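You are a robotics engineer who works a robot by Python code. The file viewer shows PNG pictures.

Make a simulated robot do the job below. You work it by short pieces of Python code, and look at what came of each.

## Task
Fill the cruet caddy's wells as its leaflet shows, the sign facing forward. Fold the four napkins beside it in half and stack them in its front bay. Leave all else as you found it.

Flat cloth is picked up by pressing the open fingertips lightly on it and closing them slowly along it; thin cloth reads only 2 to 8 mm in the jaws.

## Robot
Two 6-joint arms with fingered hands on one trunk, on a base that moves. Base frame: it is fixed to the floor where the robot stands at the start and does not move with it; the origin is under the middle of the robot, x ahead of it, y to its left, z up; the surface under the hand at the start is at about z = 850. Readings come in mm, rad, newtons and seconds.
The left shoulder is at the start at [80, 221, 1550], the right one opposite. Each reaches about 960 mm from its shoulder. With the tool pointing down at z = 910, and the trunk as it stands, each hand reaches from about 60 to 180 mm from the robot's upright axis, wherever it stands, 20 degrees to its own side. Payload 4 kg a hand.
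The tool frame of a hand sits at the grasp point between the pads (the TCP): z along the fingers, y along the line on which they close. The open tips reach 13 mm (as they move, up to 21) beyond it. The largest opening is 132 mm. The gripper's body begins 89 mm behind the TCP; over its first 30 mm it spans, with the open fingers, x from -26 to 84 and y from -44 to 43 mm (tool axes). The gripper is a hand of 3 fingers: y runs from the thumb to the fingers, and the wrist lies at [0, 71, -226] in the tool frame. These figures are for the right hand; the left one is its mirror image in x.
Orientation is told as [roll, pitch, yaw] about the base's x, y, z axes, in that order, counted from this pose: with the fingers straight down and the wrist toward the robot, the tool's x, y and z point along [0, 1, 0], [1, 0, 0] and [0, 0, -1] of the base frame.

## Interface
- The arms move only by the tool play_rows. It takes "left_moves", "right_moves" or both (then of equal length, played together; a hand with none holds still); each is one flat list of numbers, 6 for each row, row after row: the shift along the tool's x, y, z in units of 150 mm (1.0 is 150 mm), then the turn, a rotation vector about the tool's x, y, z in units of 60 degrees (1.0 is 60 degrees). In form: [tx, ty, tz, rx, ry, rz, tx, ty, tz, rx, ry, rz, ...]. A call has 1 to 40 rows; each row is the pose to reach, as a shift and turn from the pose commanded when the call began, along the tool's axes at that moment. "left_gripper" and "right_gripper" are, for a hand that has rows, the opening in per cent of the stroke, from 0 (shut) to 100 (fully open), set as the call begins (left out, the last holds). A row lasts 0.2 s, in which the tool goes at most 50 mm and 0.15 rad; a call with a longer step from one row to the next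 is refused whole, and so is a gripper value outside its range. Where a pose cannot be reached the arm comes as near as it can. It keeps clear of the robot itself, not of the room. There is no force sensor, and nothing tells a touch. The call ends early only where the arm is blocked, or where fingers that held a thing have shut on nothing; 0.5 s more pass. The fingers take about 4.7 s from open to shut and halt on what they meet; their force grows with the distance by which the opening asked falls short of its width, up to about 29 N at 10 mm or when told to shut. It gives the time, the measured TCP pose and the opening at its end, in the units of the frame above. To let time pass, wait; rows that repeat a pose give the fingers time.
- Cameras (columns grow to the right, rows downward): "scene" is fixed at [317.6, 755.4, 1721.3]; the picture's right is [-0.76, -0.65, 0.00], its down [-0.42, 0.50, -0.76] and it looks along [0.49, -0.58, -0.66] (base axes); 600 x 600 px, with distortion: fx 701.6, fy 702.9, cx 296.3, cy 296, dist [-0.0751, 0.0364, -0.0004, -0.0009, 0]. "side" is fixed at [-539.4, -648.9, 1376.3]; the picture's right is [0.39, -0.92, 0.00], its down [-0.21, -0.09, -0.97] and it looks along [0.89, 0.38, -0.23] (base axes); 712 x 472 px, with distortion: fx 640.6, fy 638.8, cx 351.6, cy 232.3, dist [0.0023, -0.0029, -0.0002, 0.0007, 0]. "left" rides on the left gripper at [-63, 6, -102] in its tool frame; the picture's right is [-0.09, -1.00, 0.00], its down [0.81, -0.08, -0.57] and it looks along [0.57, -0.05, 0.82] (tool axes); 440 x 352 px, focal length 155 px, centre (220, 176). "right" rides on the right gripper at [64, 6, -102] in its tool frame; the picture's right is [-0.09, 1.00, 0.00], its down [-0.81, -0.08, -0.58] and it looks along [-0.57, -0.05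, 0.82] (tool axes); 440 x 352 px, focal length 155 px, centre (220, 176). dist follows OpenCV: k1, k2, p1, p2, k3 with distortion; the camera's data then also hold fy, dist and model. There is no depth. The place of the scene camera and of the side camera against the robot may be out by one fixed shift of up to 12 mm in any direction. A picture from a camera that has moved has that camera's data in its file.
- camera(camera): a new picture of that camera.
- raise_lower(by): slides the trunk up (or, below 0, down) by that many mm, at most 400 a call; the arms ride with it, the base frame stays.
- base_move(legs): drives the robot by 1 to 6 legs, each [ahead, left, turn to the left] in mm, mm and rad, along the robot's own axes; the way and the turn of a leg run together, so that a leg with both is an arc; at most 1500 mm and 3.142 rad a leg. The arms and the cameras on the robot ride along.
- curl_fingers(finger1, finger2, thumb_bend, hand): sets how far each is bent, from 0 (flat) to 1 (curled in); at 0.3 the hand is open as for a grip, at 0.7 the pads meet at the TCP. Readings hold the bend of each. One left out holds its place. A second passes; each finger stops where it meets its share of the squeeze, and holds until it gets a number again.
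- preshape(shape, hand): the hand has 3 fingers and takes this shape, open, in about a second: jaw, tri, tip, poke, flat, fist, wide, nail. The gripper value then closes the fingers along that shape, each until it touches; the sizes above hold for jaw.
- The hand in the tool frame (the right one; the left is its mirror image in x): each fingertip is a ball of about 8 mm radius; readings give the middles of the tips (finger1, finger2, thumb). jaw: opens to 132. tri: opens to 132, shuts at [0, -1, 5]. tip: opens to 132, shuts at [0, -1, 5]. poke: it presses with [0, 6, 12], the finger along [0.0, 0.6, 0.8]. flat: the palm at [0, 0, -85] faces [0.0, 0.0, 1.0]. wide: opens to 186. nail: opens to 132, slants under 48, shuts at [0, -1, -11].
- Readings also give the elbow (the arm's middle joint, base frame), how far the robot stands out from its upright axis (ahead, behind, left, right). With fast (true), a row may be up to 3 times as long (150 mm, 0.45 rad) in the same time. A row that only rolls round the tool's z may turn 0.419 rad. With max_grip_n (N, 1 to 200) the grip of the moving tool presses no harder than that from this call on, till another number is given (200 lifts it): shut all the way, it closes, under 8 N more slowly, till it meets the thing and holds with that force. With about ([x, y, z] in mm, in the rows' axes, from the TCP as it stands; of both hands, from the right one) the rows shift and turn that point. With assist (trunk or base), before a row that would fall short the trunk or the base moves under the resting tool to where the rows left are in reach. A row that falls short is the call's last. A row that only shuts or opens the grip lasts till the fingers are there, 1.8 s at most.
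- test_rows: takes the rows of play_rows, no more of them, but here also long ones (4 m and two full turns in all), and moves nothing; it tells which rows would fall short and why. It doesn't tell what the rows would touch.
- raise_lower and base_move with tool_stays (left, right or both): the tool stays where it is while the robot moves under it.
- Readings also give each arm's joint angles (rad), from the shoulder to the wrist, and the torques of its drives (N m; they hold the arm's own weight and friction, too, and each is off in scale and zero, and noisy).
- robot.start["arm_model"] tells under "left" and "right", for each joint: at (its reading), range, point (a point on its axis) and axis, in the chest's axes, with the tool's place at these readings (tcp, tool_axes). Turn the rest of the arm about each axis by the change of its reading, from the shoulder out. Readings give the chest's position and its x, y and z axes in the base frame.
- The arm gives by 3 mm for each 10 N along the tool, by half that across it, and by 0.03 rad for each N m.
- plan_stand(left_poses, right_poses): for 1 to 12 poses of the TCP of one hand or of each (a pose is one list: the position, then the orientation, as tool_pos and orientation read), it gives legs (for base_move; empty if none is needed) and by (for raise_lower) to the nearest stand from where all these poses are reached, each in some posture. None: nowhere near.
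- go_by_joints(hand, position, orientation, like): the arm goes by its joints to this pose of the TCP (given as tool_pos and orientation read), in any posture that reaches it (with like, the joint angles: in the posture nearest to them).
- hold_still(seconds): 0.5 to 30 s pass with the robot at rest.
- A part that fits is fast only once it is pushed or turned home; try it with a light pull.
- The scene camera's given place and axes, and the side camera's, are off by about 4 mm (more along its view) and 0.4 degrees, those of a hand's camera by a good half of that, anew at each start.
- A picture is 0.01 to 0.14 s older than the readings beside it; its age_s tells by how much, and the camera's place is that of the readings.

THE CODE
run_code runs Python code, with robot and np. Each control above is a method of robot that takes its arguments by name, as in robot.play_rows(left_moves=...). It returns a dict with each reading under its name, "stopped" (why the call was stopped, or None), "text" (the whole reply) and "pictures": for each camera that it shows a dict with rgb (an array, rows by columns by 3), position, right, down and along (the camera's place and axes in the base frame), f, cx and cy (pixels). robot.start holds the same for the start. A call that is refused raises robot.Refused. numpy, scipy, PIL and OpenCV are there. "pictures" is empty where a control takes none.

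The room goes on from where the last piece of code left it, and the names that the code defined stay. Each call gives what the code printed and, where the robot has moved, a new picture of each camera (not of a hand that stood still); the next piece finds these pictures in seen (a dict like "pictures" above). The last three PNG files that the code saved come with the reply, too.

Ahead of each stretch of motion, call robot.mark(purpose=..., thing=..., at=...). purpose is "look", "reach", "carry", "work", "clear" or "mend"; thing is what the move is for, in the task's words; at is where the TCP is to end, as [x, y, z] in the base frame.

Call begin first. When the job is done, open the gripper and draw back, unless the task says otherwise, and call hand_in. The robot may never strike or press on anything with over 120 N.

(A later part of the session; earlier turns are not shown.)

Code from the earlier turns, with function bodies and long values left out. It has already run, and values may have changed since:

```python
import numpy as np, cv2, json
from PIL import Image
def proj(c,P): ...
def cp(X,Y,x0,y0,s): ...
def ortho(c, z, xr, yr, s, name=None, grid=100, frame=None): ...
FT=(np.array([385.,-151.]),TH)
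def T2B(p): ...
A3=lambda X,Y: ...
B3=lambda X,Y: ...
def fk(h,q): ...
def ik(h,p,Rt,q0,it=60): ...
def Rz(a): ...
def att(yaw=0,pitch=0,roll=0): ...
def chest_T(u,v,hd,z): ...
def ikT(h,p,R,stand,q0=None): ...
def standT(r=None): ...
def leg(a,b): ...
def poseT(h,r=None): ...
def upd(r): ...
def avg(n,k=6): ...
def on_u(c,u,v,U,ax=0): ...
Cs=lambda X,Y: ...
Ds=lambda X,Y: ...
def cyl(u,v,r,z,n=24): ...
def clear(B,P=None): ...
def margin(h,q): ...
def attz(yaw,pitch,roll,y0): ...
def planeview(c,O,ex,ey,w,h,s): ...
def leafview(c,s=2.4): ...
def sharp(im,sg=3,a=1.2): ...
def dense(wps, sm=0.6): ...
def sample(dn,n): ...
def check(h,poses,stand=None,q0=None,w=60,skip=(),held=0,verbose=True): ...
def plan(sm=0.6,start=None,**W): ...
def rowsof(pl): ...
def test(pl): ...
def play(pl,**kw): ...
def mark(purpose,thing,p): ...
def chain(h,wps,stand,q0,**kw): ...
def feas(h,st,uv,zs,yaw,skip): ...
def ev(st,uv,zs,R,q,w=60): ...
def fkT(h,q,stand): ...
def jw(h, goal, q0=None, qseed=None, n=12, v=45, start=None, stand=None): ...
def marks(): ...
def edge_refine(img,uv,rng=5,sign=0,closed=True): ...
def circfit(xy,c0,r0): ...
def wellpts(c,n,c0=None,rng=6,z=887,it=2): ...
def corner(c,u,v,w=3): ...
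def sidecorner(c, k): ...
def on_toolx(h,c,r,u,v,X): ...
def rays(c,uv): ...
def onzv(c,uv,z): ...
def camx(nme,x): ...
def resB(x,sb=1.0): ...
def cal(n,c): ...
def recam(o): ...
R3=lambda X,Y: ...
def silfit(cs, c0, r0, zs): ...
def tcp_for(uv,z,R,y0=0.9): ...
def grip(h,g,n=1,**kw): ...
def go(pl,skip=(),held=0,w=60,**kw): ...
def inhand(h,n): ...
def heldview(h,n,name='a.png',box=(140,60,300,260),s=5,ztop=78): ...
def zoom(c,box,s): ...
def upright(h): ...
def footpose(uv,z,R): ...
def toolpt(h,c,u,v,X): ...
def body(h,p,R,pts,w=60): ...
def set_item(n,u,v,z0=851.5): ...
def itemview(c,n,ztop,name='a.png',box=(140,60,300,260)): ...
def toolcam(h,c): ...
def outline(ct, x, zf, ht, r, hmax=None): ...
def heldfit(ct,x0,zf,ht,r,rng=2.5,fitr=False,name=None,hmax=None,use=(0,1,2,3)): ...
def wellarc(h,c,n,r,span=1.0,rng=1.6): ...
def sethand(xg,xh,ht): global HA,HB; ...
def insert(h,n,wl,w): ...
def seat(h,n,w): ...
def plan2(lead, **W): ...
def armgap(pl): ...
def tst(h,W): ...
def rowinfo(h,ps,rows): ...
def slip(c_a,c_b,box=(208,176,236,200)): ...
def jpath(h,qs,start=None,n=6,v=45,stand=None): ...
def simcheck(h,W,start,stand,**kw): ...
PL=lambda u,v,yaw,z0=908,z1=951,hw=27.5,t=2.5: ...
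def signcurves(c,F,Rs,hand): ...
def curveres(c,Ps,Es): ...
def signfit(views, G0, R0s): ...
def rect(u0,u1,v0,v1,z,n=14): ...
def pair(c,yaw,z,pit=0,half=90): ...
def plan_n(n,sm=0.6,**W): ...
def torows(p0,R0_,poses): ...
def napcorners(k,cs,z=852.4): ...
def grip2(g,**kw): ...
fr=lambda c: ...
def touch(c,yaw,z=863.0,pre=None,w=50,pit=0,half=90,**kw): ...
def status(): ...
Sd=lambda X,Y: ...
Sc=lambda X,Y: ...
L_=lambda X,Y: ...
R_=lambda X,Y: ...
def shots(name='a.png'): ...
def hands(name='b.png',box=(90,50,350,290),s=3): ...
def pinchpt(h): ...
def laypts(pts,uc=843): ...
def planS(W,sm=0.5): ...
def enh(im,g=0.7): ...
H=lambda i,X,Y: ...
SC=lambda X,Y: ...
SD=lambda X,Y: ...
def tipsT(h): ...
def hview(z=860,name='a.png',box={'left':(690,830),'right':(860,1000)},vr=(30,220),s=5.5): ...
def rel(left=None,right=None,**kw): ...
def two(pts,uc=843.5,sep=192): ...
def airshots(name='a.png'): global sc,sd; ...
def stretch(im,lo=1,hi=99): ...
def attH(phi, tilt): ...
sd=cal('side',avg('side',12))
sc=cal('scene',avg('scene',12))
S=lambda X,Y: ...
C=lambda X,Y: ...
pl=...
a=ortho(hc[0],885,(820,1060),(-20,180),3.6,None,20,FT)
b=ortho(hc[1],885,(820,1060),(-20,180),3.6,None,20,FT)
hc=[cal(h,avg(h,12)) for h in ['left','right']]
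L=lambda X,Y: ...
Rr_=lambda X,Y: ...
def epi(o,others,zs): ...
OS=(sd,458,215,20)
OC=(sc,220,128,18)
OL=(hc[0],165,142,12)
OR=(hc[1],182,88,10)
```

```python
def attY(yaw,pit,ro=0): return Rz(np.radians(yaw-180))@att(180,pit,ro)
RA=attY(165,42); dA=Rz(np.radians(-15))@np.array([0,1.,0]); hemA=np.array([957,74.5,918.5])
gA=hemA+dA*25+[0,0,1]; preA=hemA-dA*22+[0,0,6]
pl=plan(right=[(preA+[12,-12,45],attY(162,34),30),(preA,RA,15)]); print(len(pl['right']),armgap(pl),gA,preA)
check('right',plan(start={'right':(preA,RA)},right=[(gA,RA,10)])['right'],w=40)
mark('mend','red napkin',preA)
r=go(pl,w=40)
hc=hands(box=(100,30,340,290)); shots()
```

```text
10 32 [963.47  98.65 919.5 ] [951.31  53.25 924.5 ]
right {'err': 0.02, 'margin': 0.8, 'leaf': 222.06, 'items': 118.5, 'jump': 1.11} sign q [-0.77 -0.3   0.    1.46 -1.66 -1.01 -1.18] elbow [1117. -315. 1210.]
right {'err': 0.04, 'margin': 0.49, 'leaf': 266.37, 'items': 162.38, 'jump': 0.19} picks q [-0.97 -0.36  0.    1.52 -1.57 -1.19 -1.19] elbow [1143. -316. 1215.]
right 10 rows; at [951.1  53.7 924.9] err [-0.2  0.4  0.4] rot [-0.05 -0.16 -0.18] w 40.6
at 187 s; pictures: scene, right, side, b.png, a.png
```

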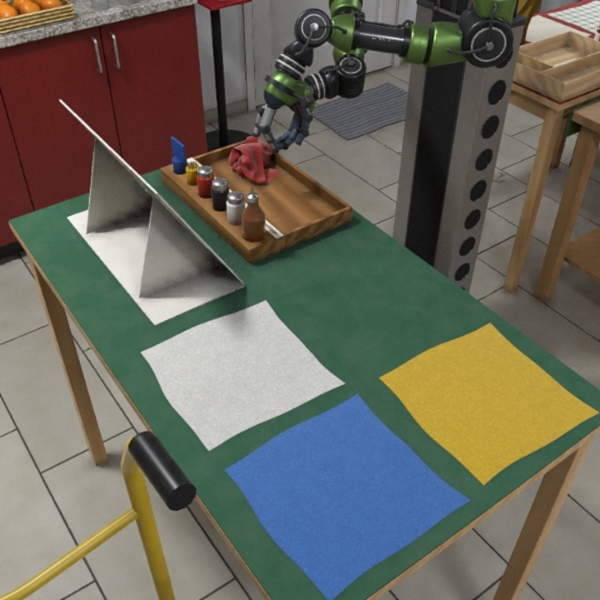

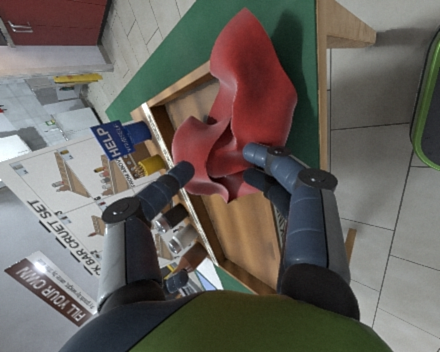

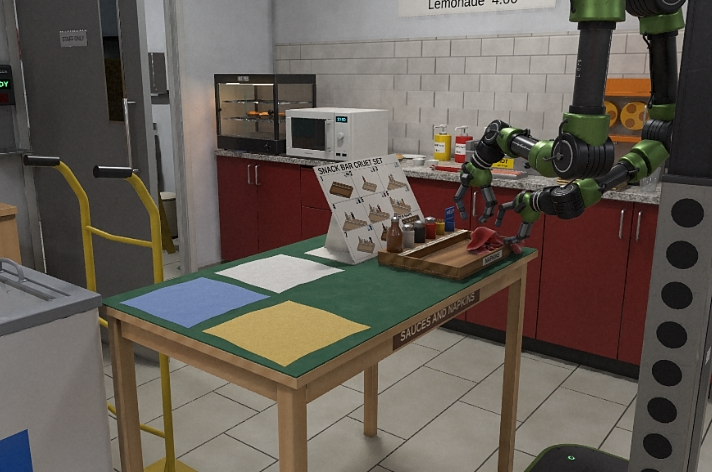

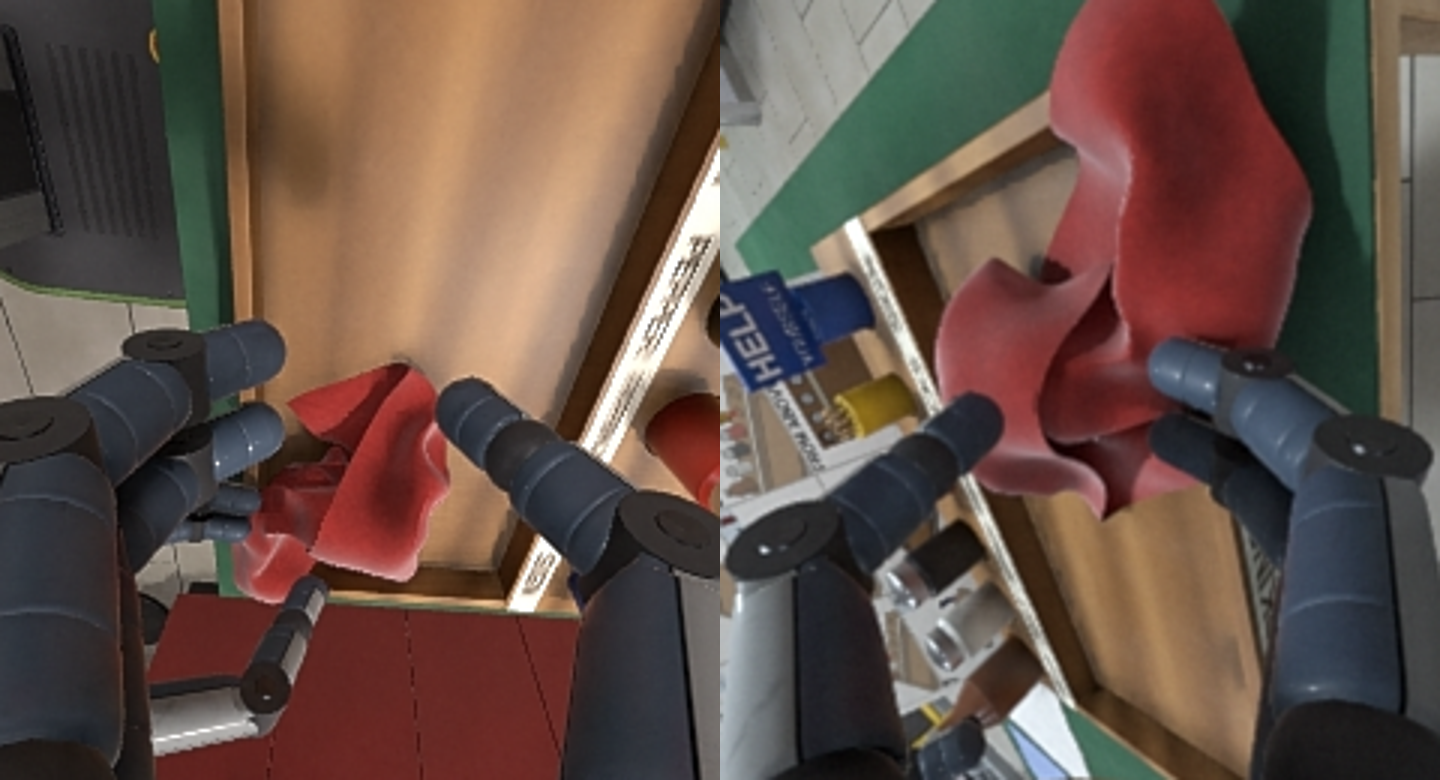

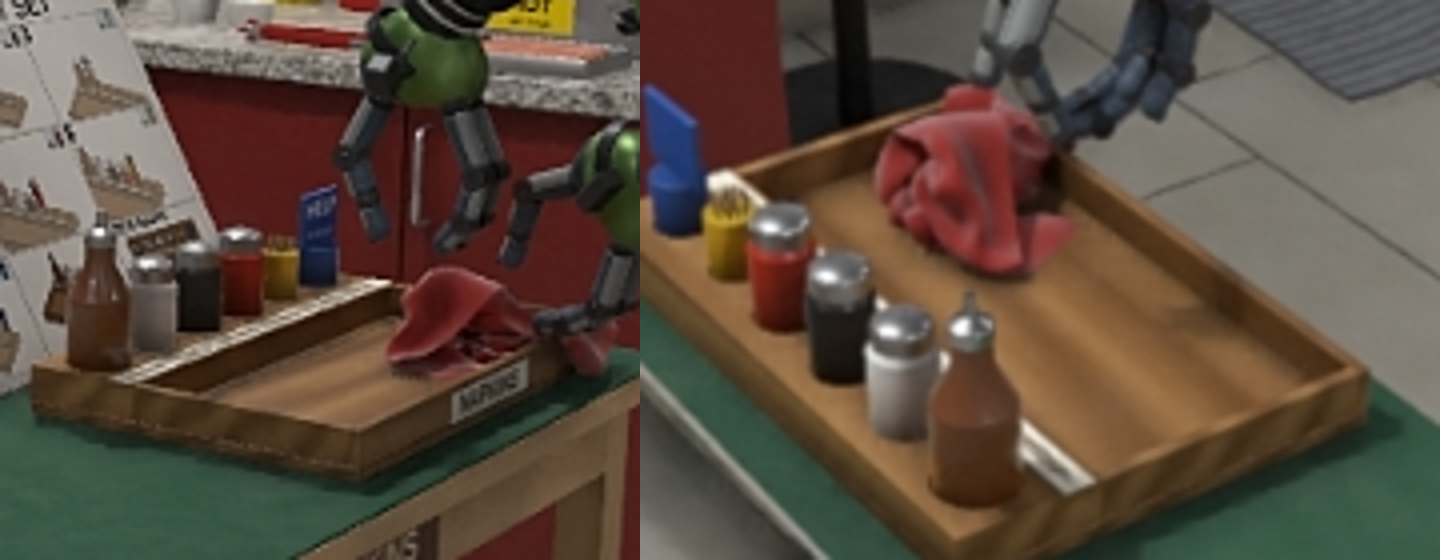

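```python
mark('mend','red napkin',gA)
r=go(plan(sm=0.3,right=[(preA+dA*20+[0,0,-1],RA,10),(gA,RA,10)]),w=40)
hc=[cal(h,avg(h,6)) for h in ['left','right']]
Image.fromarray(np.hstack([enh(zoom(hc[0],(165,140,265,260),8),0.75),enh(zoom(hc[1],(170,100,280,220),8),0.75)])).save('b.png')
sd=cal('side',avg('side',8)); Image.fromarray(enh(zoom(sd,(458,205,534,265),16),0.7)).save('a.png')
```

```text
right {'err': 0.04, 'margin': 0.8, 'leaf': 222.06, 'items': 118.5, 'jump': 0.04} sign q [-0.77 -0.3   0.    1.46 -1.66 -1.01 -1.18] elbow [1117. -315. 1210.]
right 6 rows; at [963.9  98.7 919.5] err [0.4 0.  0. ] rot [-0.06  0.24 -0.12] w 40.6
at 188 s; pictures: scene, right, side, b.png, a.png
```

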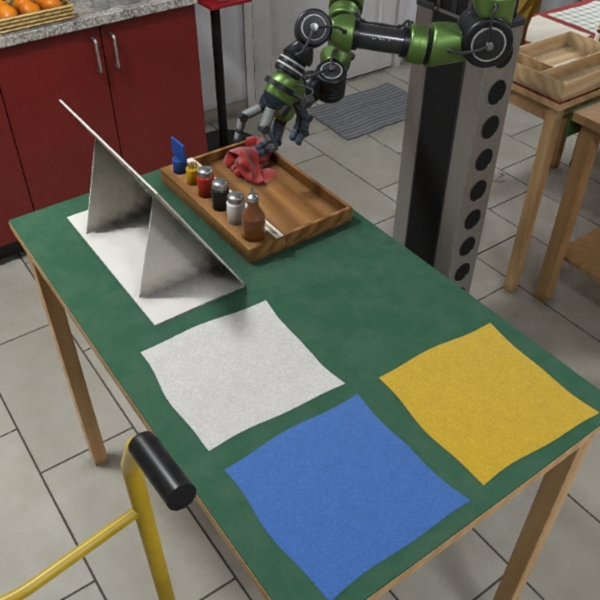

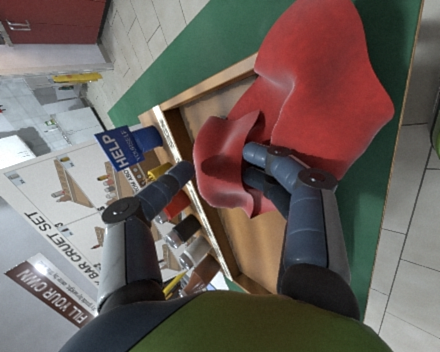

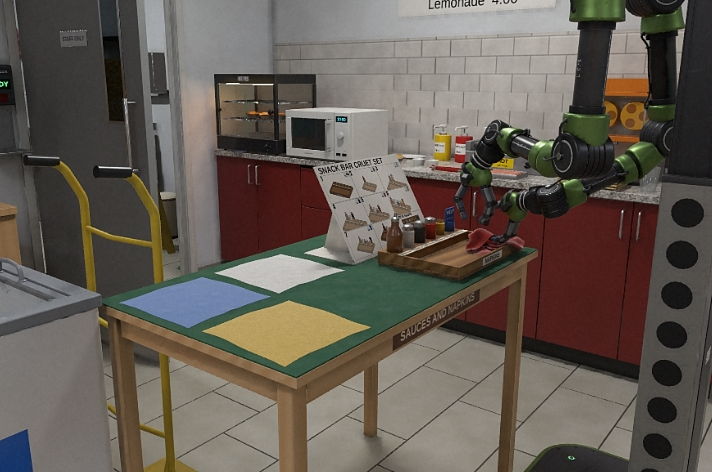

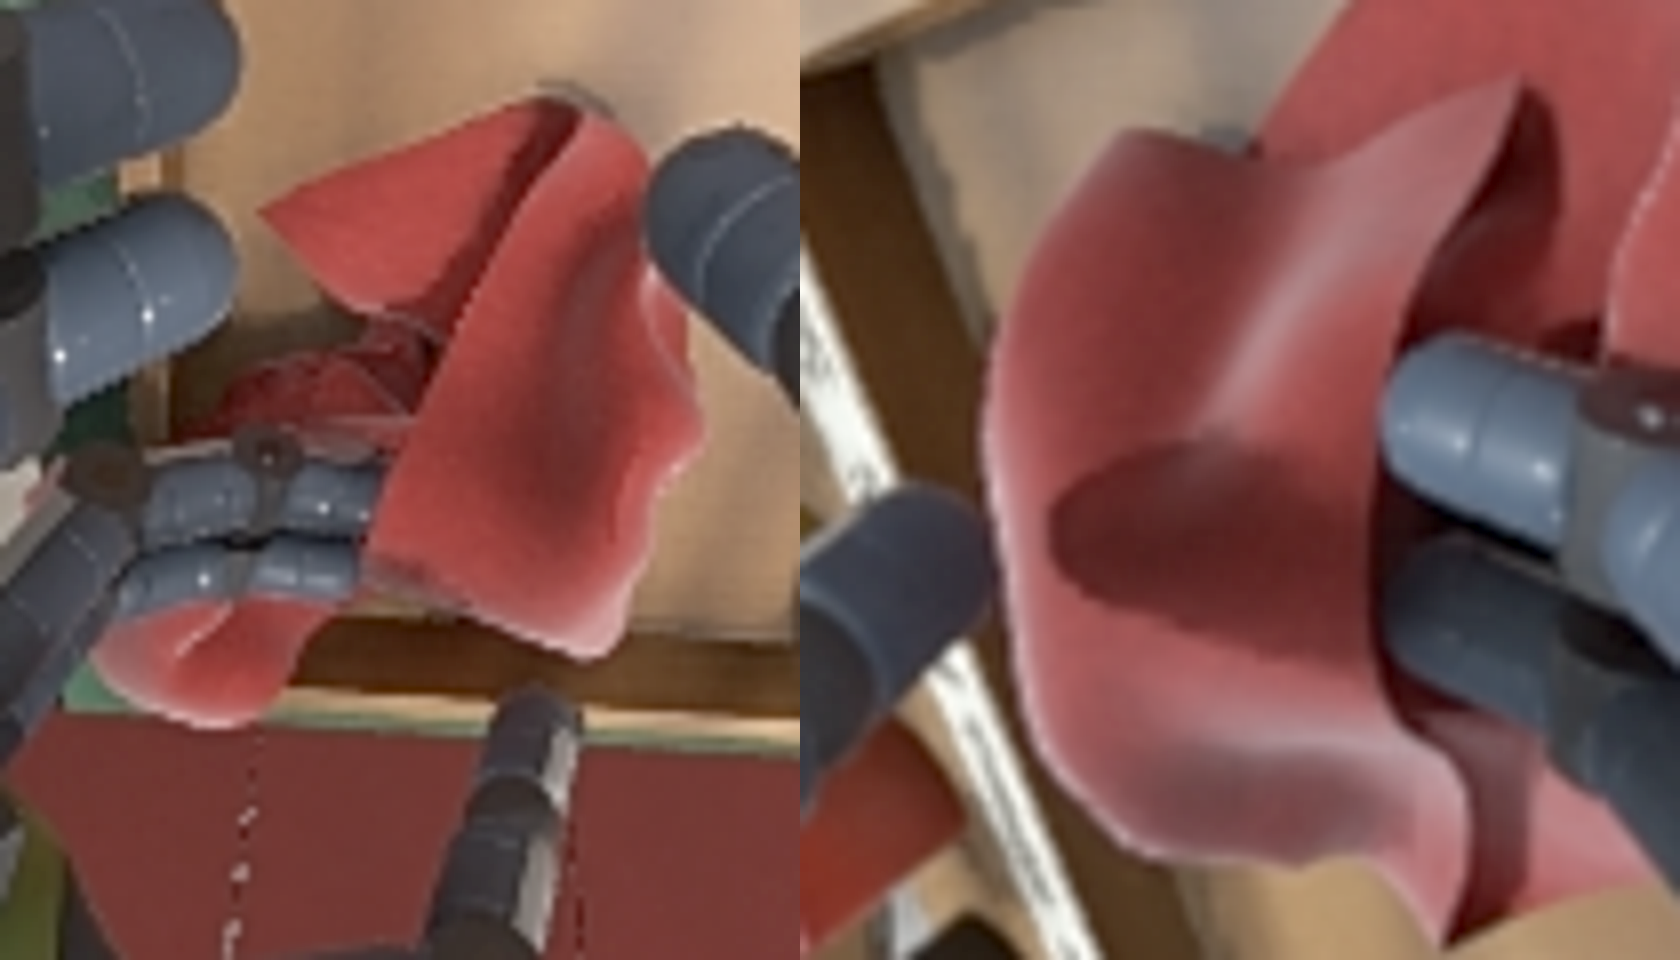

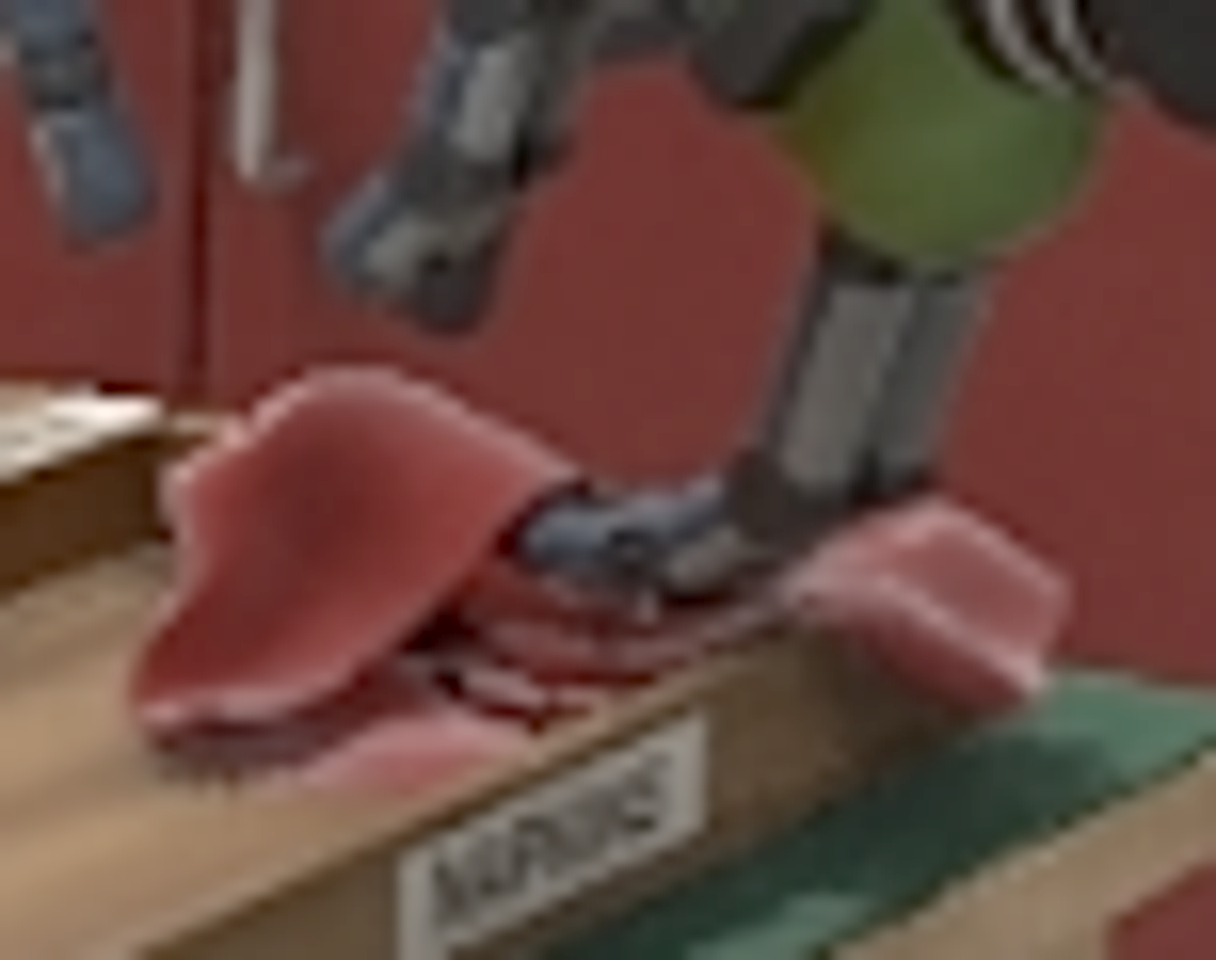

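```python
mark('mend','red napkin',gA+dA*11+[0,0,-9])
r=rel(right=[(dA*11+[0,0,-9])*t for t in (0.2,0.4,0.6,0.8,0.95,1,1,1)],right_gripper=0,max_grip_n=28)
hc=[cal(h,avg(h,6)) for h in ['left','right']]
Image.fromarray(np.hstack([enh(zoom(hc[0],(165,140,265,260),8),0.75),enh(zoom(hc[1],(170,100,280,220),8),0.75)])).save('b.png')
sd=cal('side',avg('side',8)); Image.fromarray(enh(zoom(sd,(458,205,534,265),16),0.7)).save('a.png')
```

```text
right [966.3 109.2 910.3] w 0.0 tips [[12.4, 2.5, 6.5], [-12.0, 3.7, 7.6], [0.2, -8.0, 5.6]] tq [ 0.1  4.8 -1.1  6.9 -0.7 -0.4  0.1]
at 192 s; pictures: scene, right, side, b.png, a.png
```

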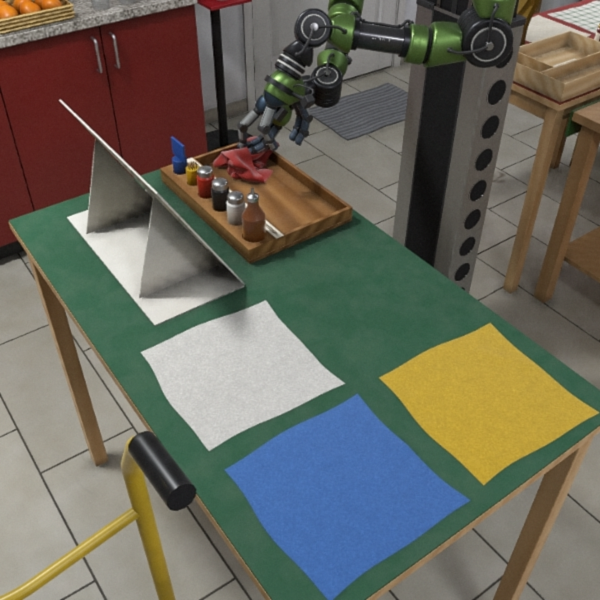

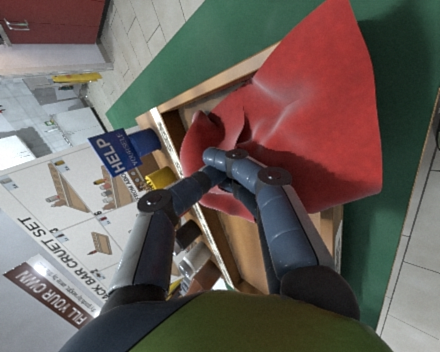

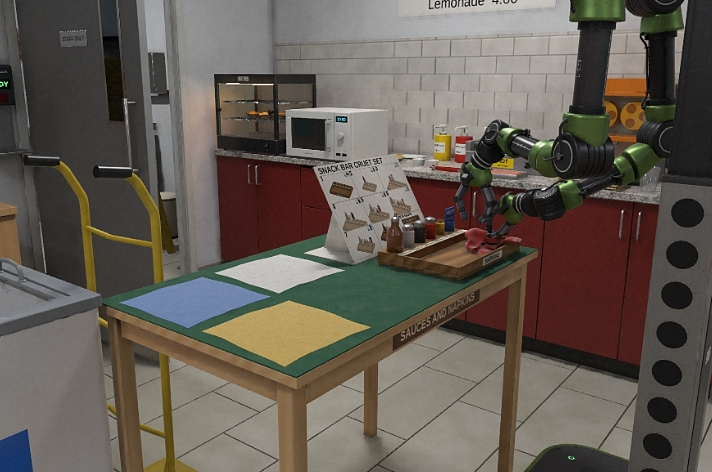

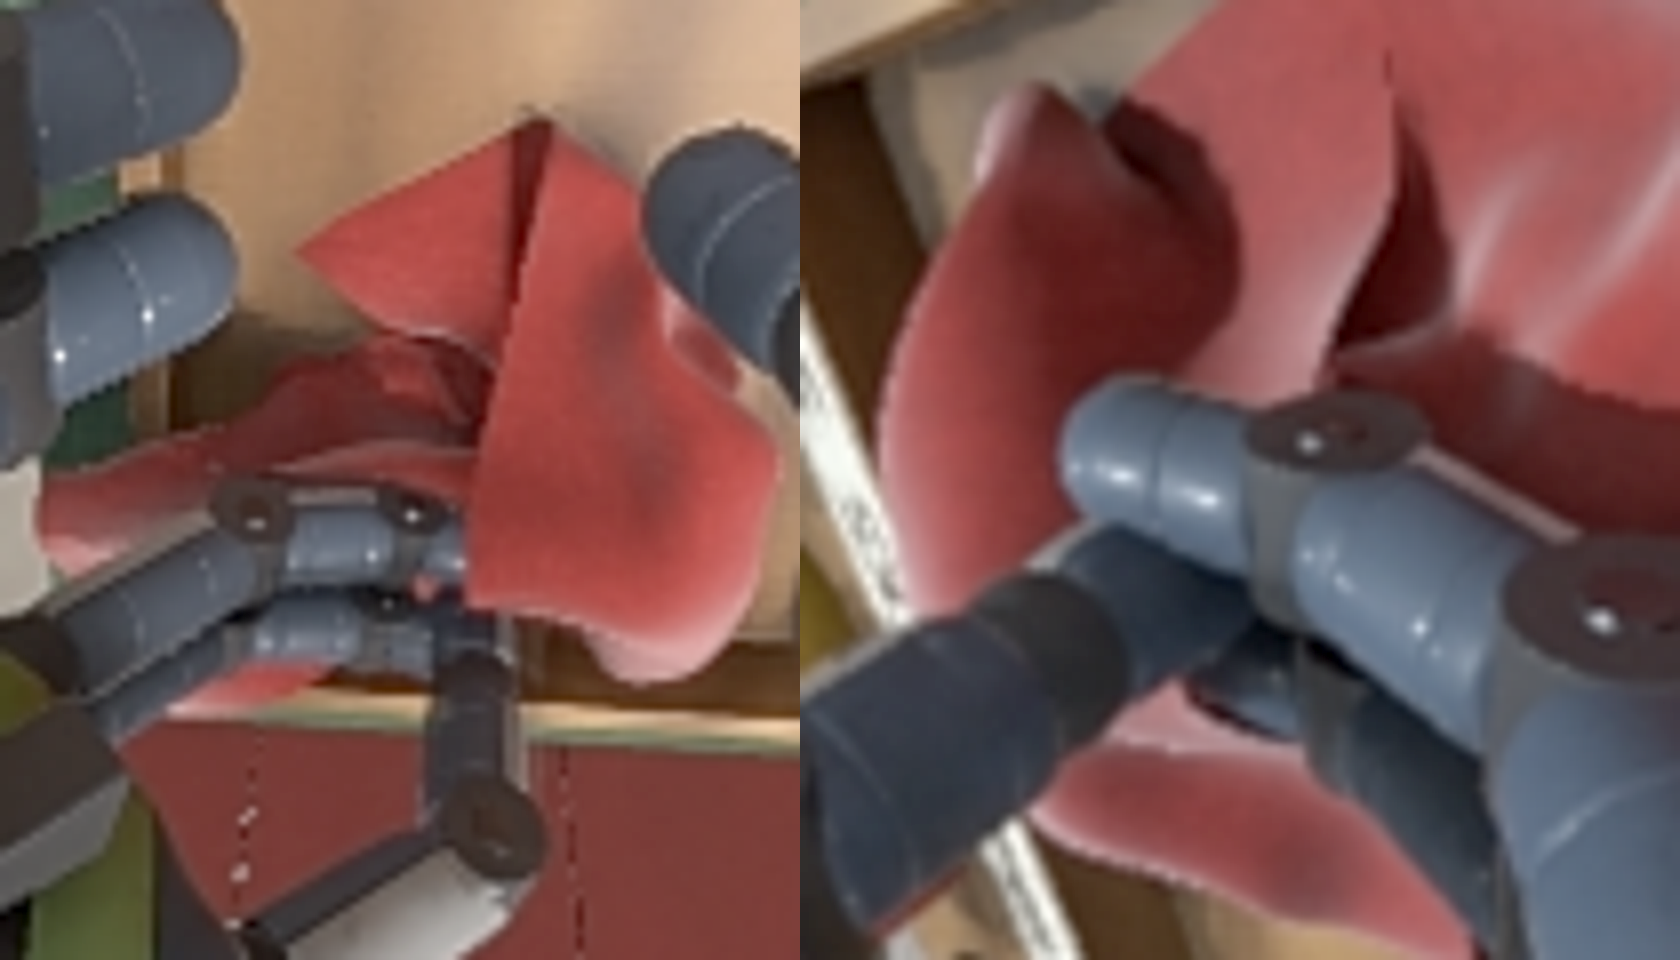

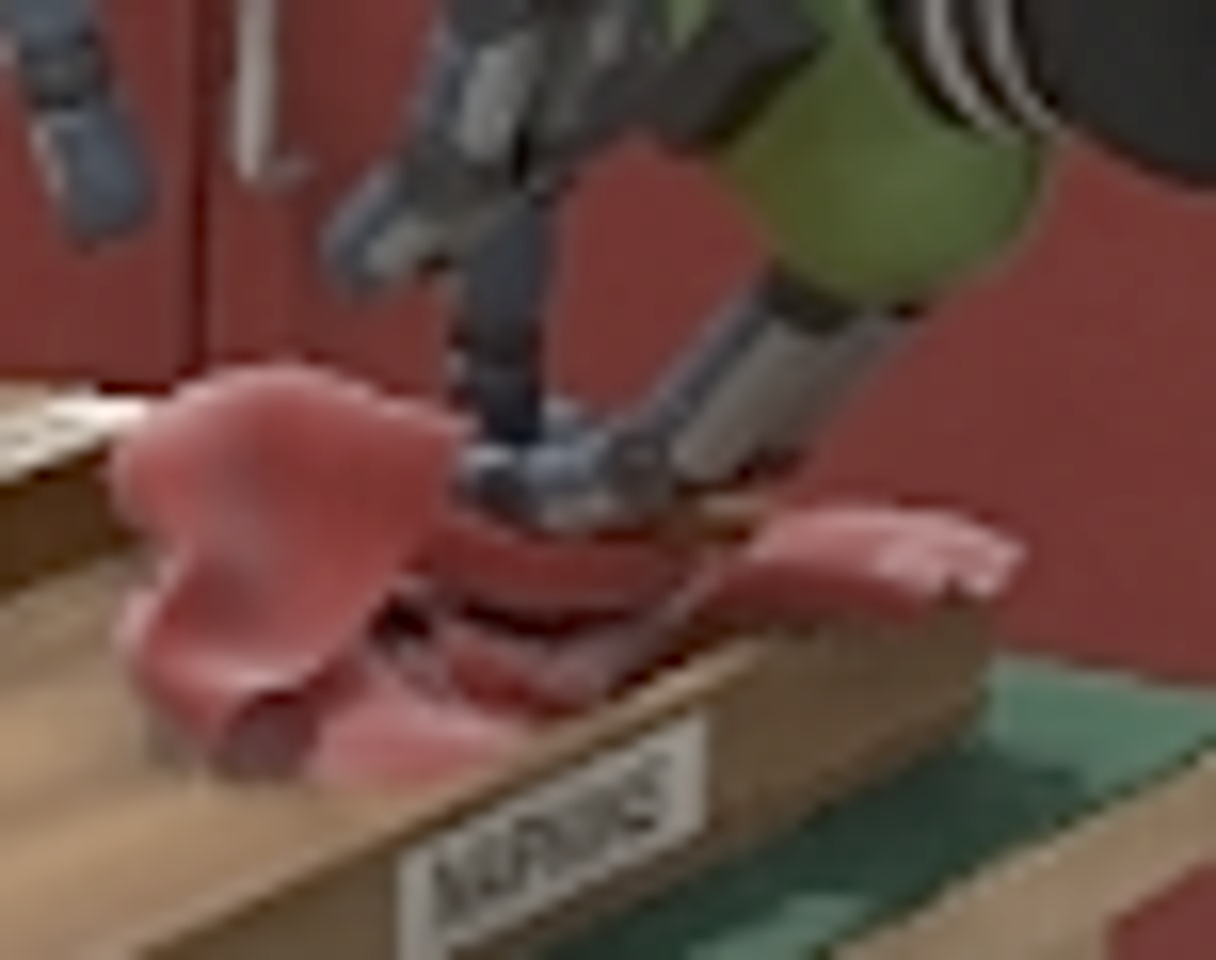

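```python
mark('mend','red napkin',poseT('right')[0]+[0,-5,30])
r=rel(right=[(0,-1,8),(0,-3,18),(0,-5,30)])
hc=[cal(h,avg(h,6)) for h in ['left','right']]
Image.fromarray(np.hstack([enh(zoom(hc[0],(165,140,275,270),7),0.75),enh(zoom(hc[1],(160,90,290,220),7),0.75)])).save('b.png')
sd=cal('side',avg('side',8)); Image.fromarray(enh(zoom(sd,(458,200,534,265),14),0.7)).save('a.png')
```

```text
right [965.9 103.7 940.9] w 0.0 tips [[12.0, -4.1, 3.1], [-11.7, 2.2, 6.5], [-0.4, -0.1, 1.1]] tq [-0.2  4.2 -1.4  7.6 -0.7 -0.4 -0. ]
at 193 s; pictures: scene, right, side, b.png, a.png
```

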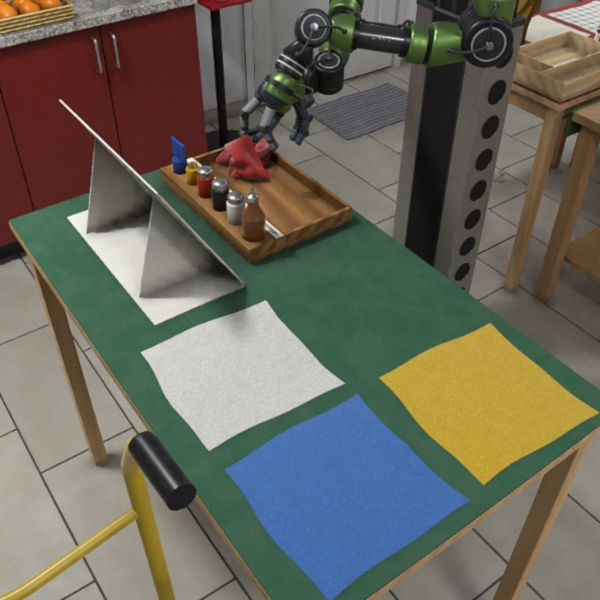

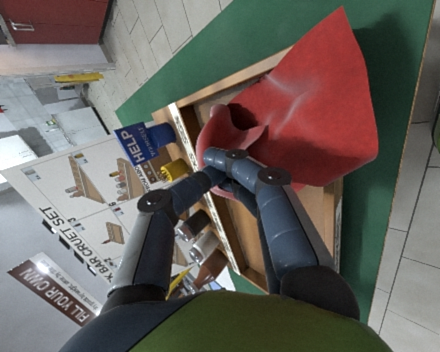

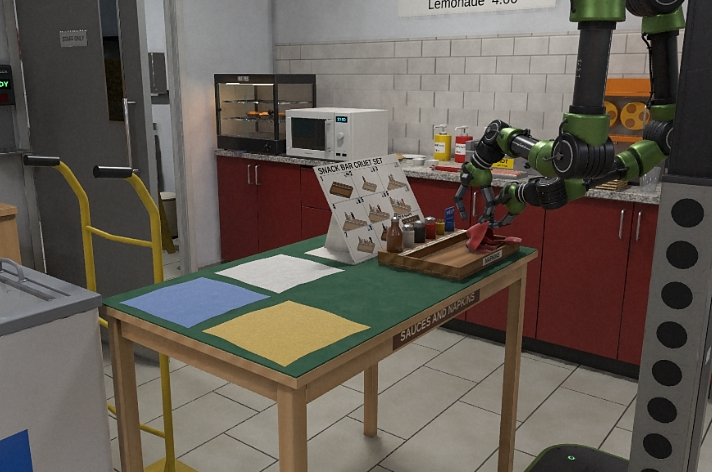

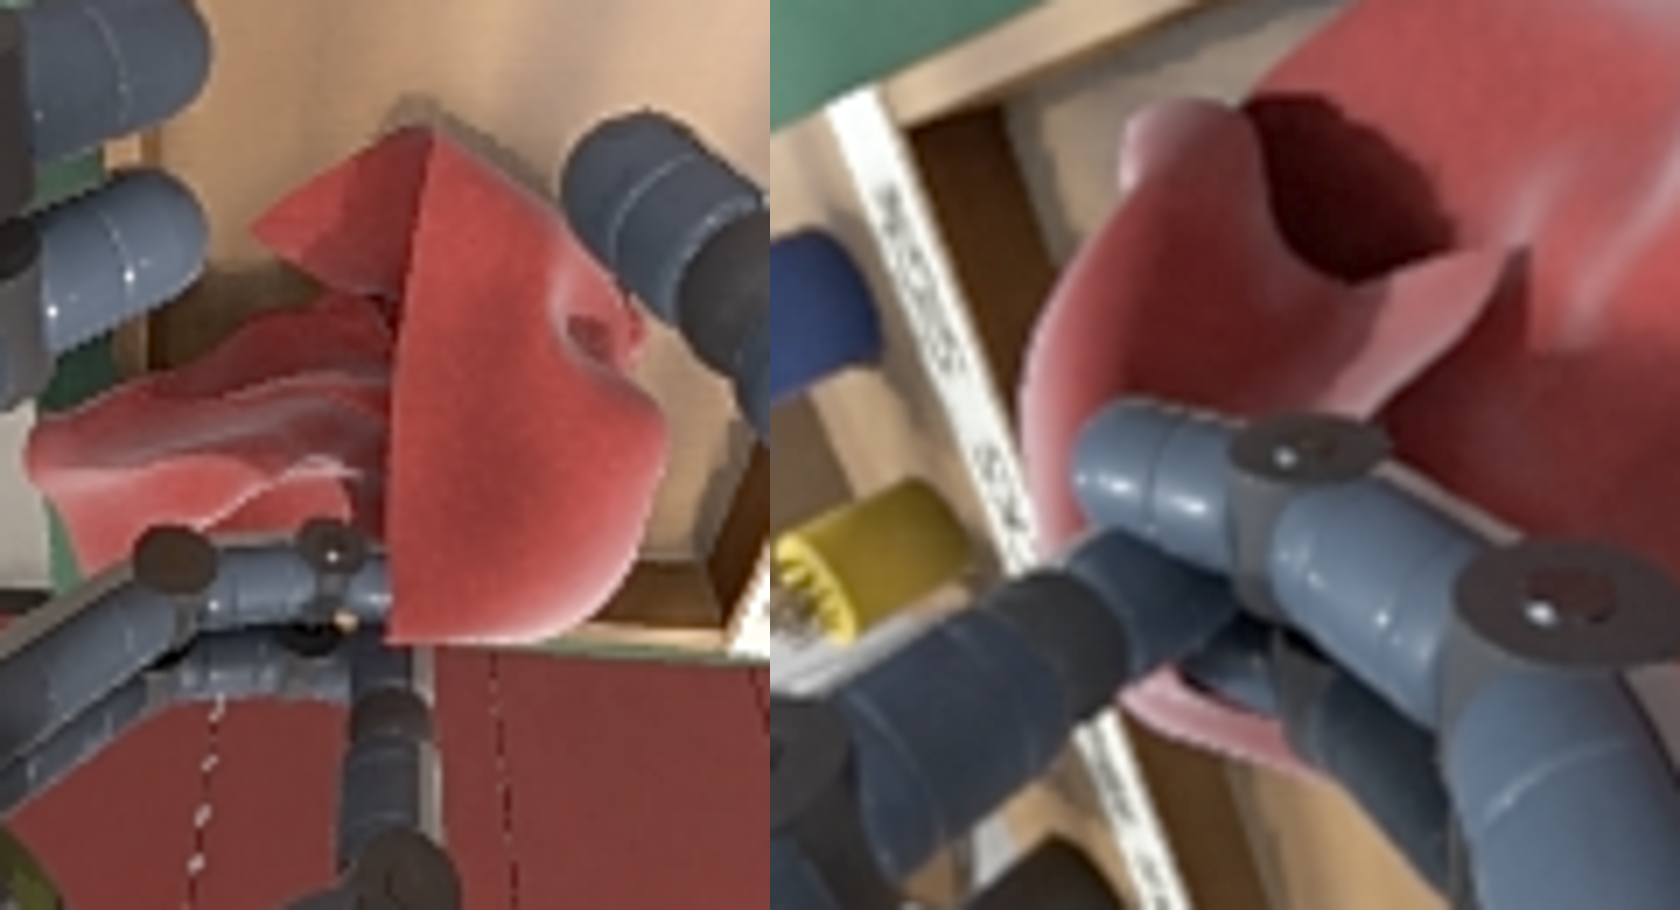

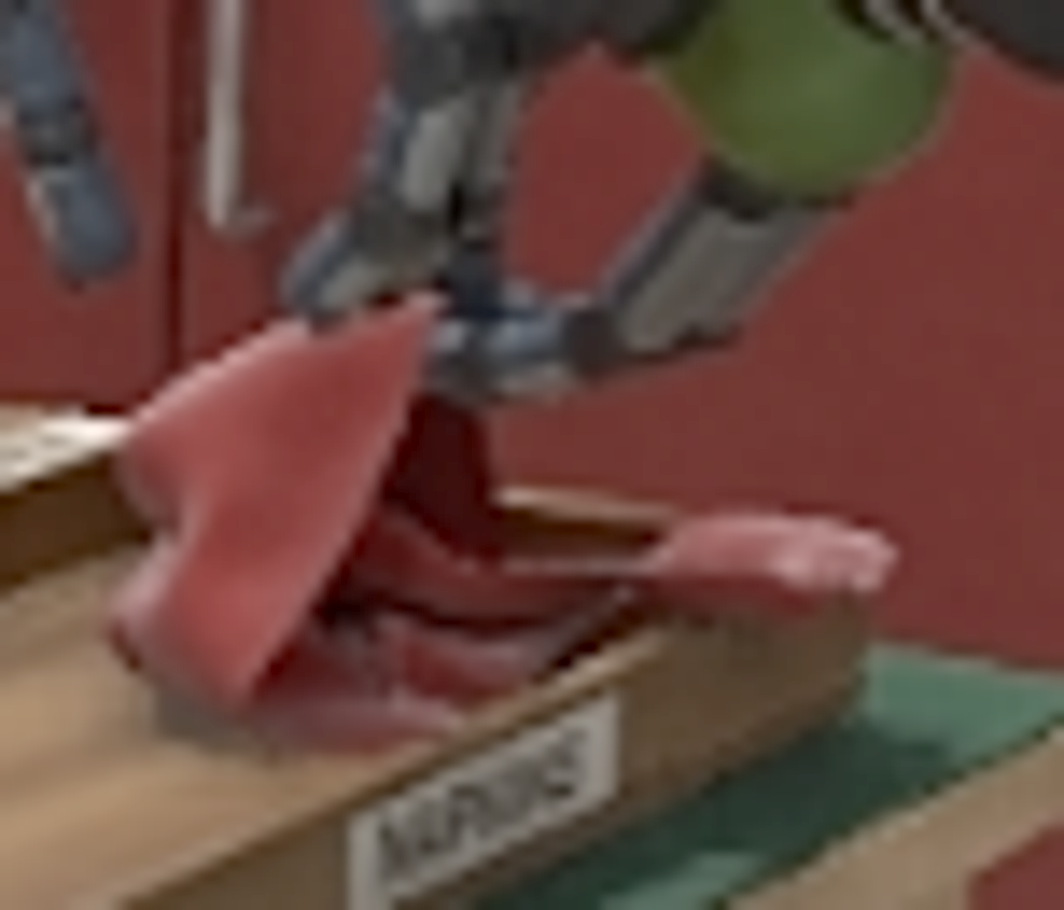

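```python
mark('mend','red napkin',poseT('right')[0]+[12,5,75])
r=rel(right=[(2,1,12),(5,2,28),(8,3,45),(11,4,62),(12,5,75)])
hc=[cal(h,avg(h,6)) for h in ['left','right']]
Image.fromarray(np.hstack([enh(zoom(hc[0],(150,140,290,320),5),0.75),enh(zoom(hc[1],(150,40,330,220),5),0.75)])).save('b.png')
sd=cal('side',avg('side',8)); sc=cal('scene',avg('scene',8)); Image.fromarray(np.hstack([enh(zoom(sd,(455,175,535,265),10),0.7),enh(zoom(sc,(205,85,295,185),9),0.9)])).save('a.png')
```

```text
right [ 978.   108.4 1015.7] w 0.0 tips [[12.0, -4.1, 3.1], [-11.7, 2.2, 6.5], [-0.4, -0.1, 1.1]] tq [-1.9  3.3 -0.8  7.5 -0.8 -0.2  0. ]
at 194 s; pictures: scene, right, side, b.png, a.png
```

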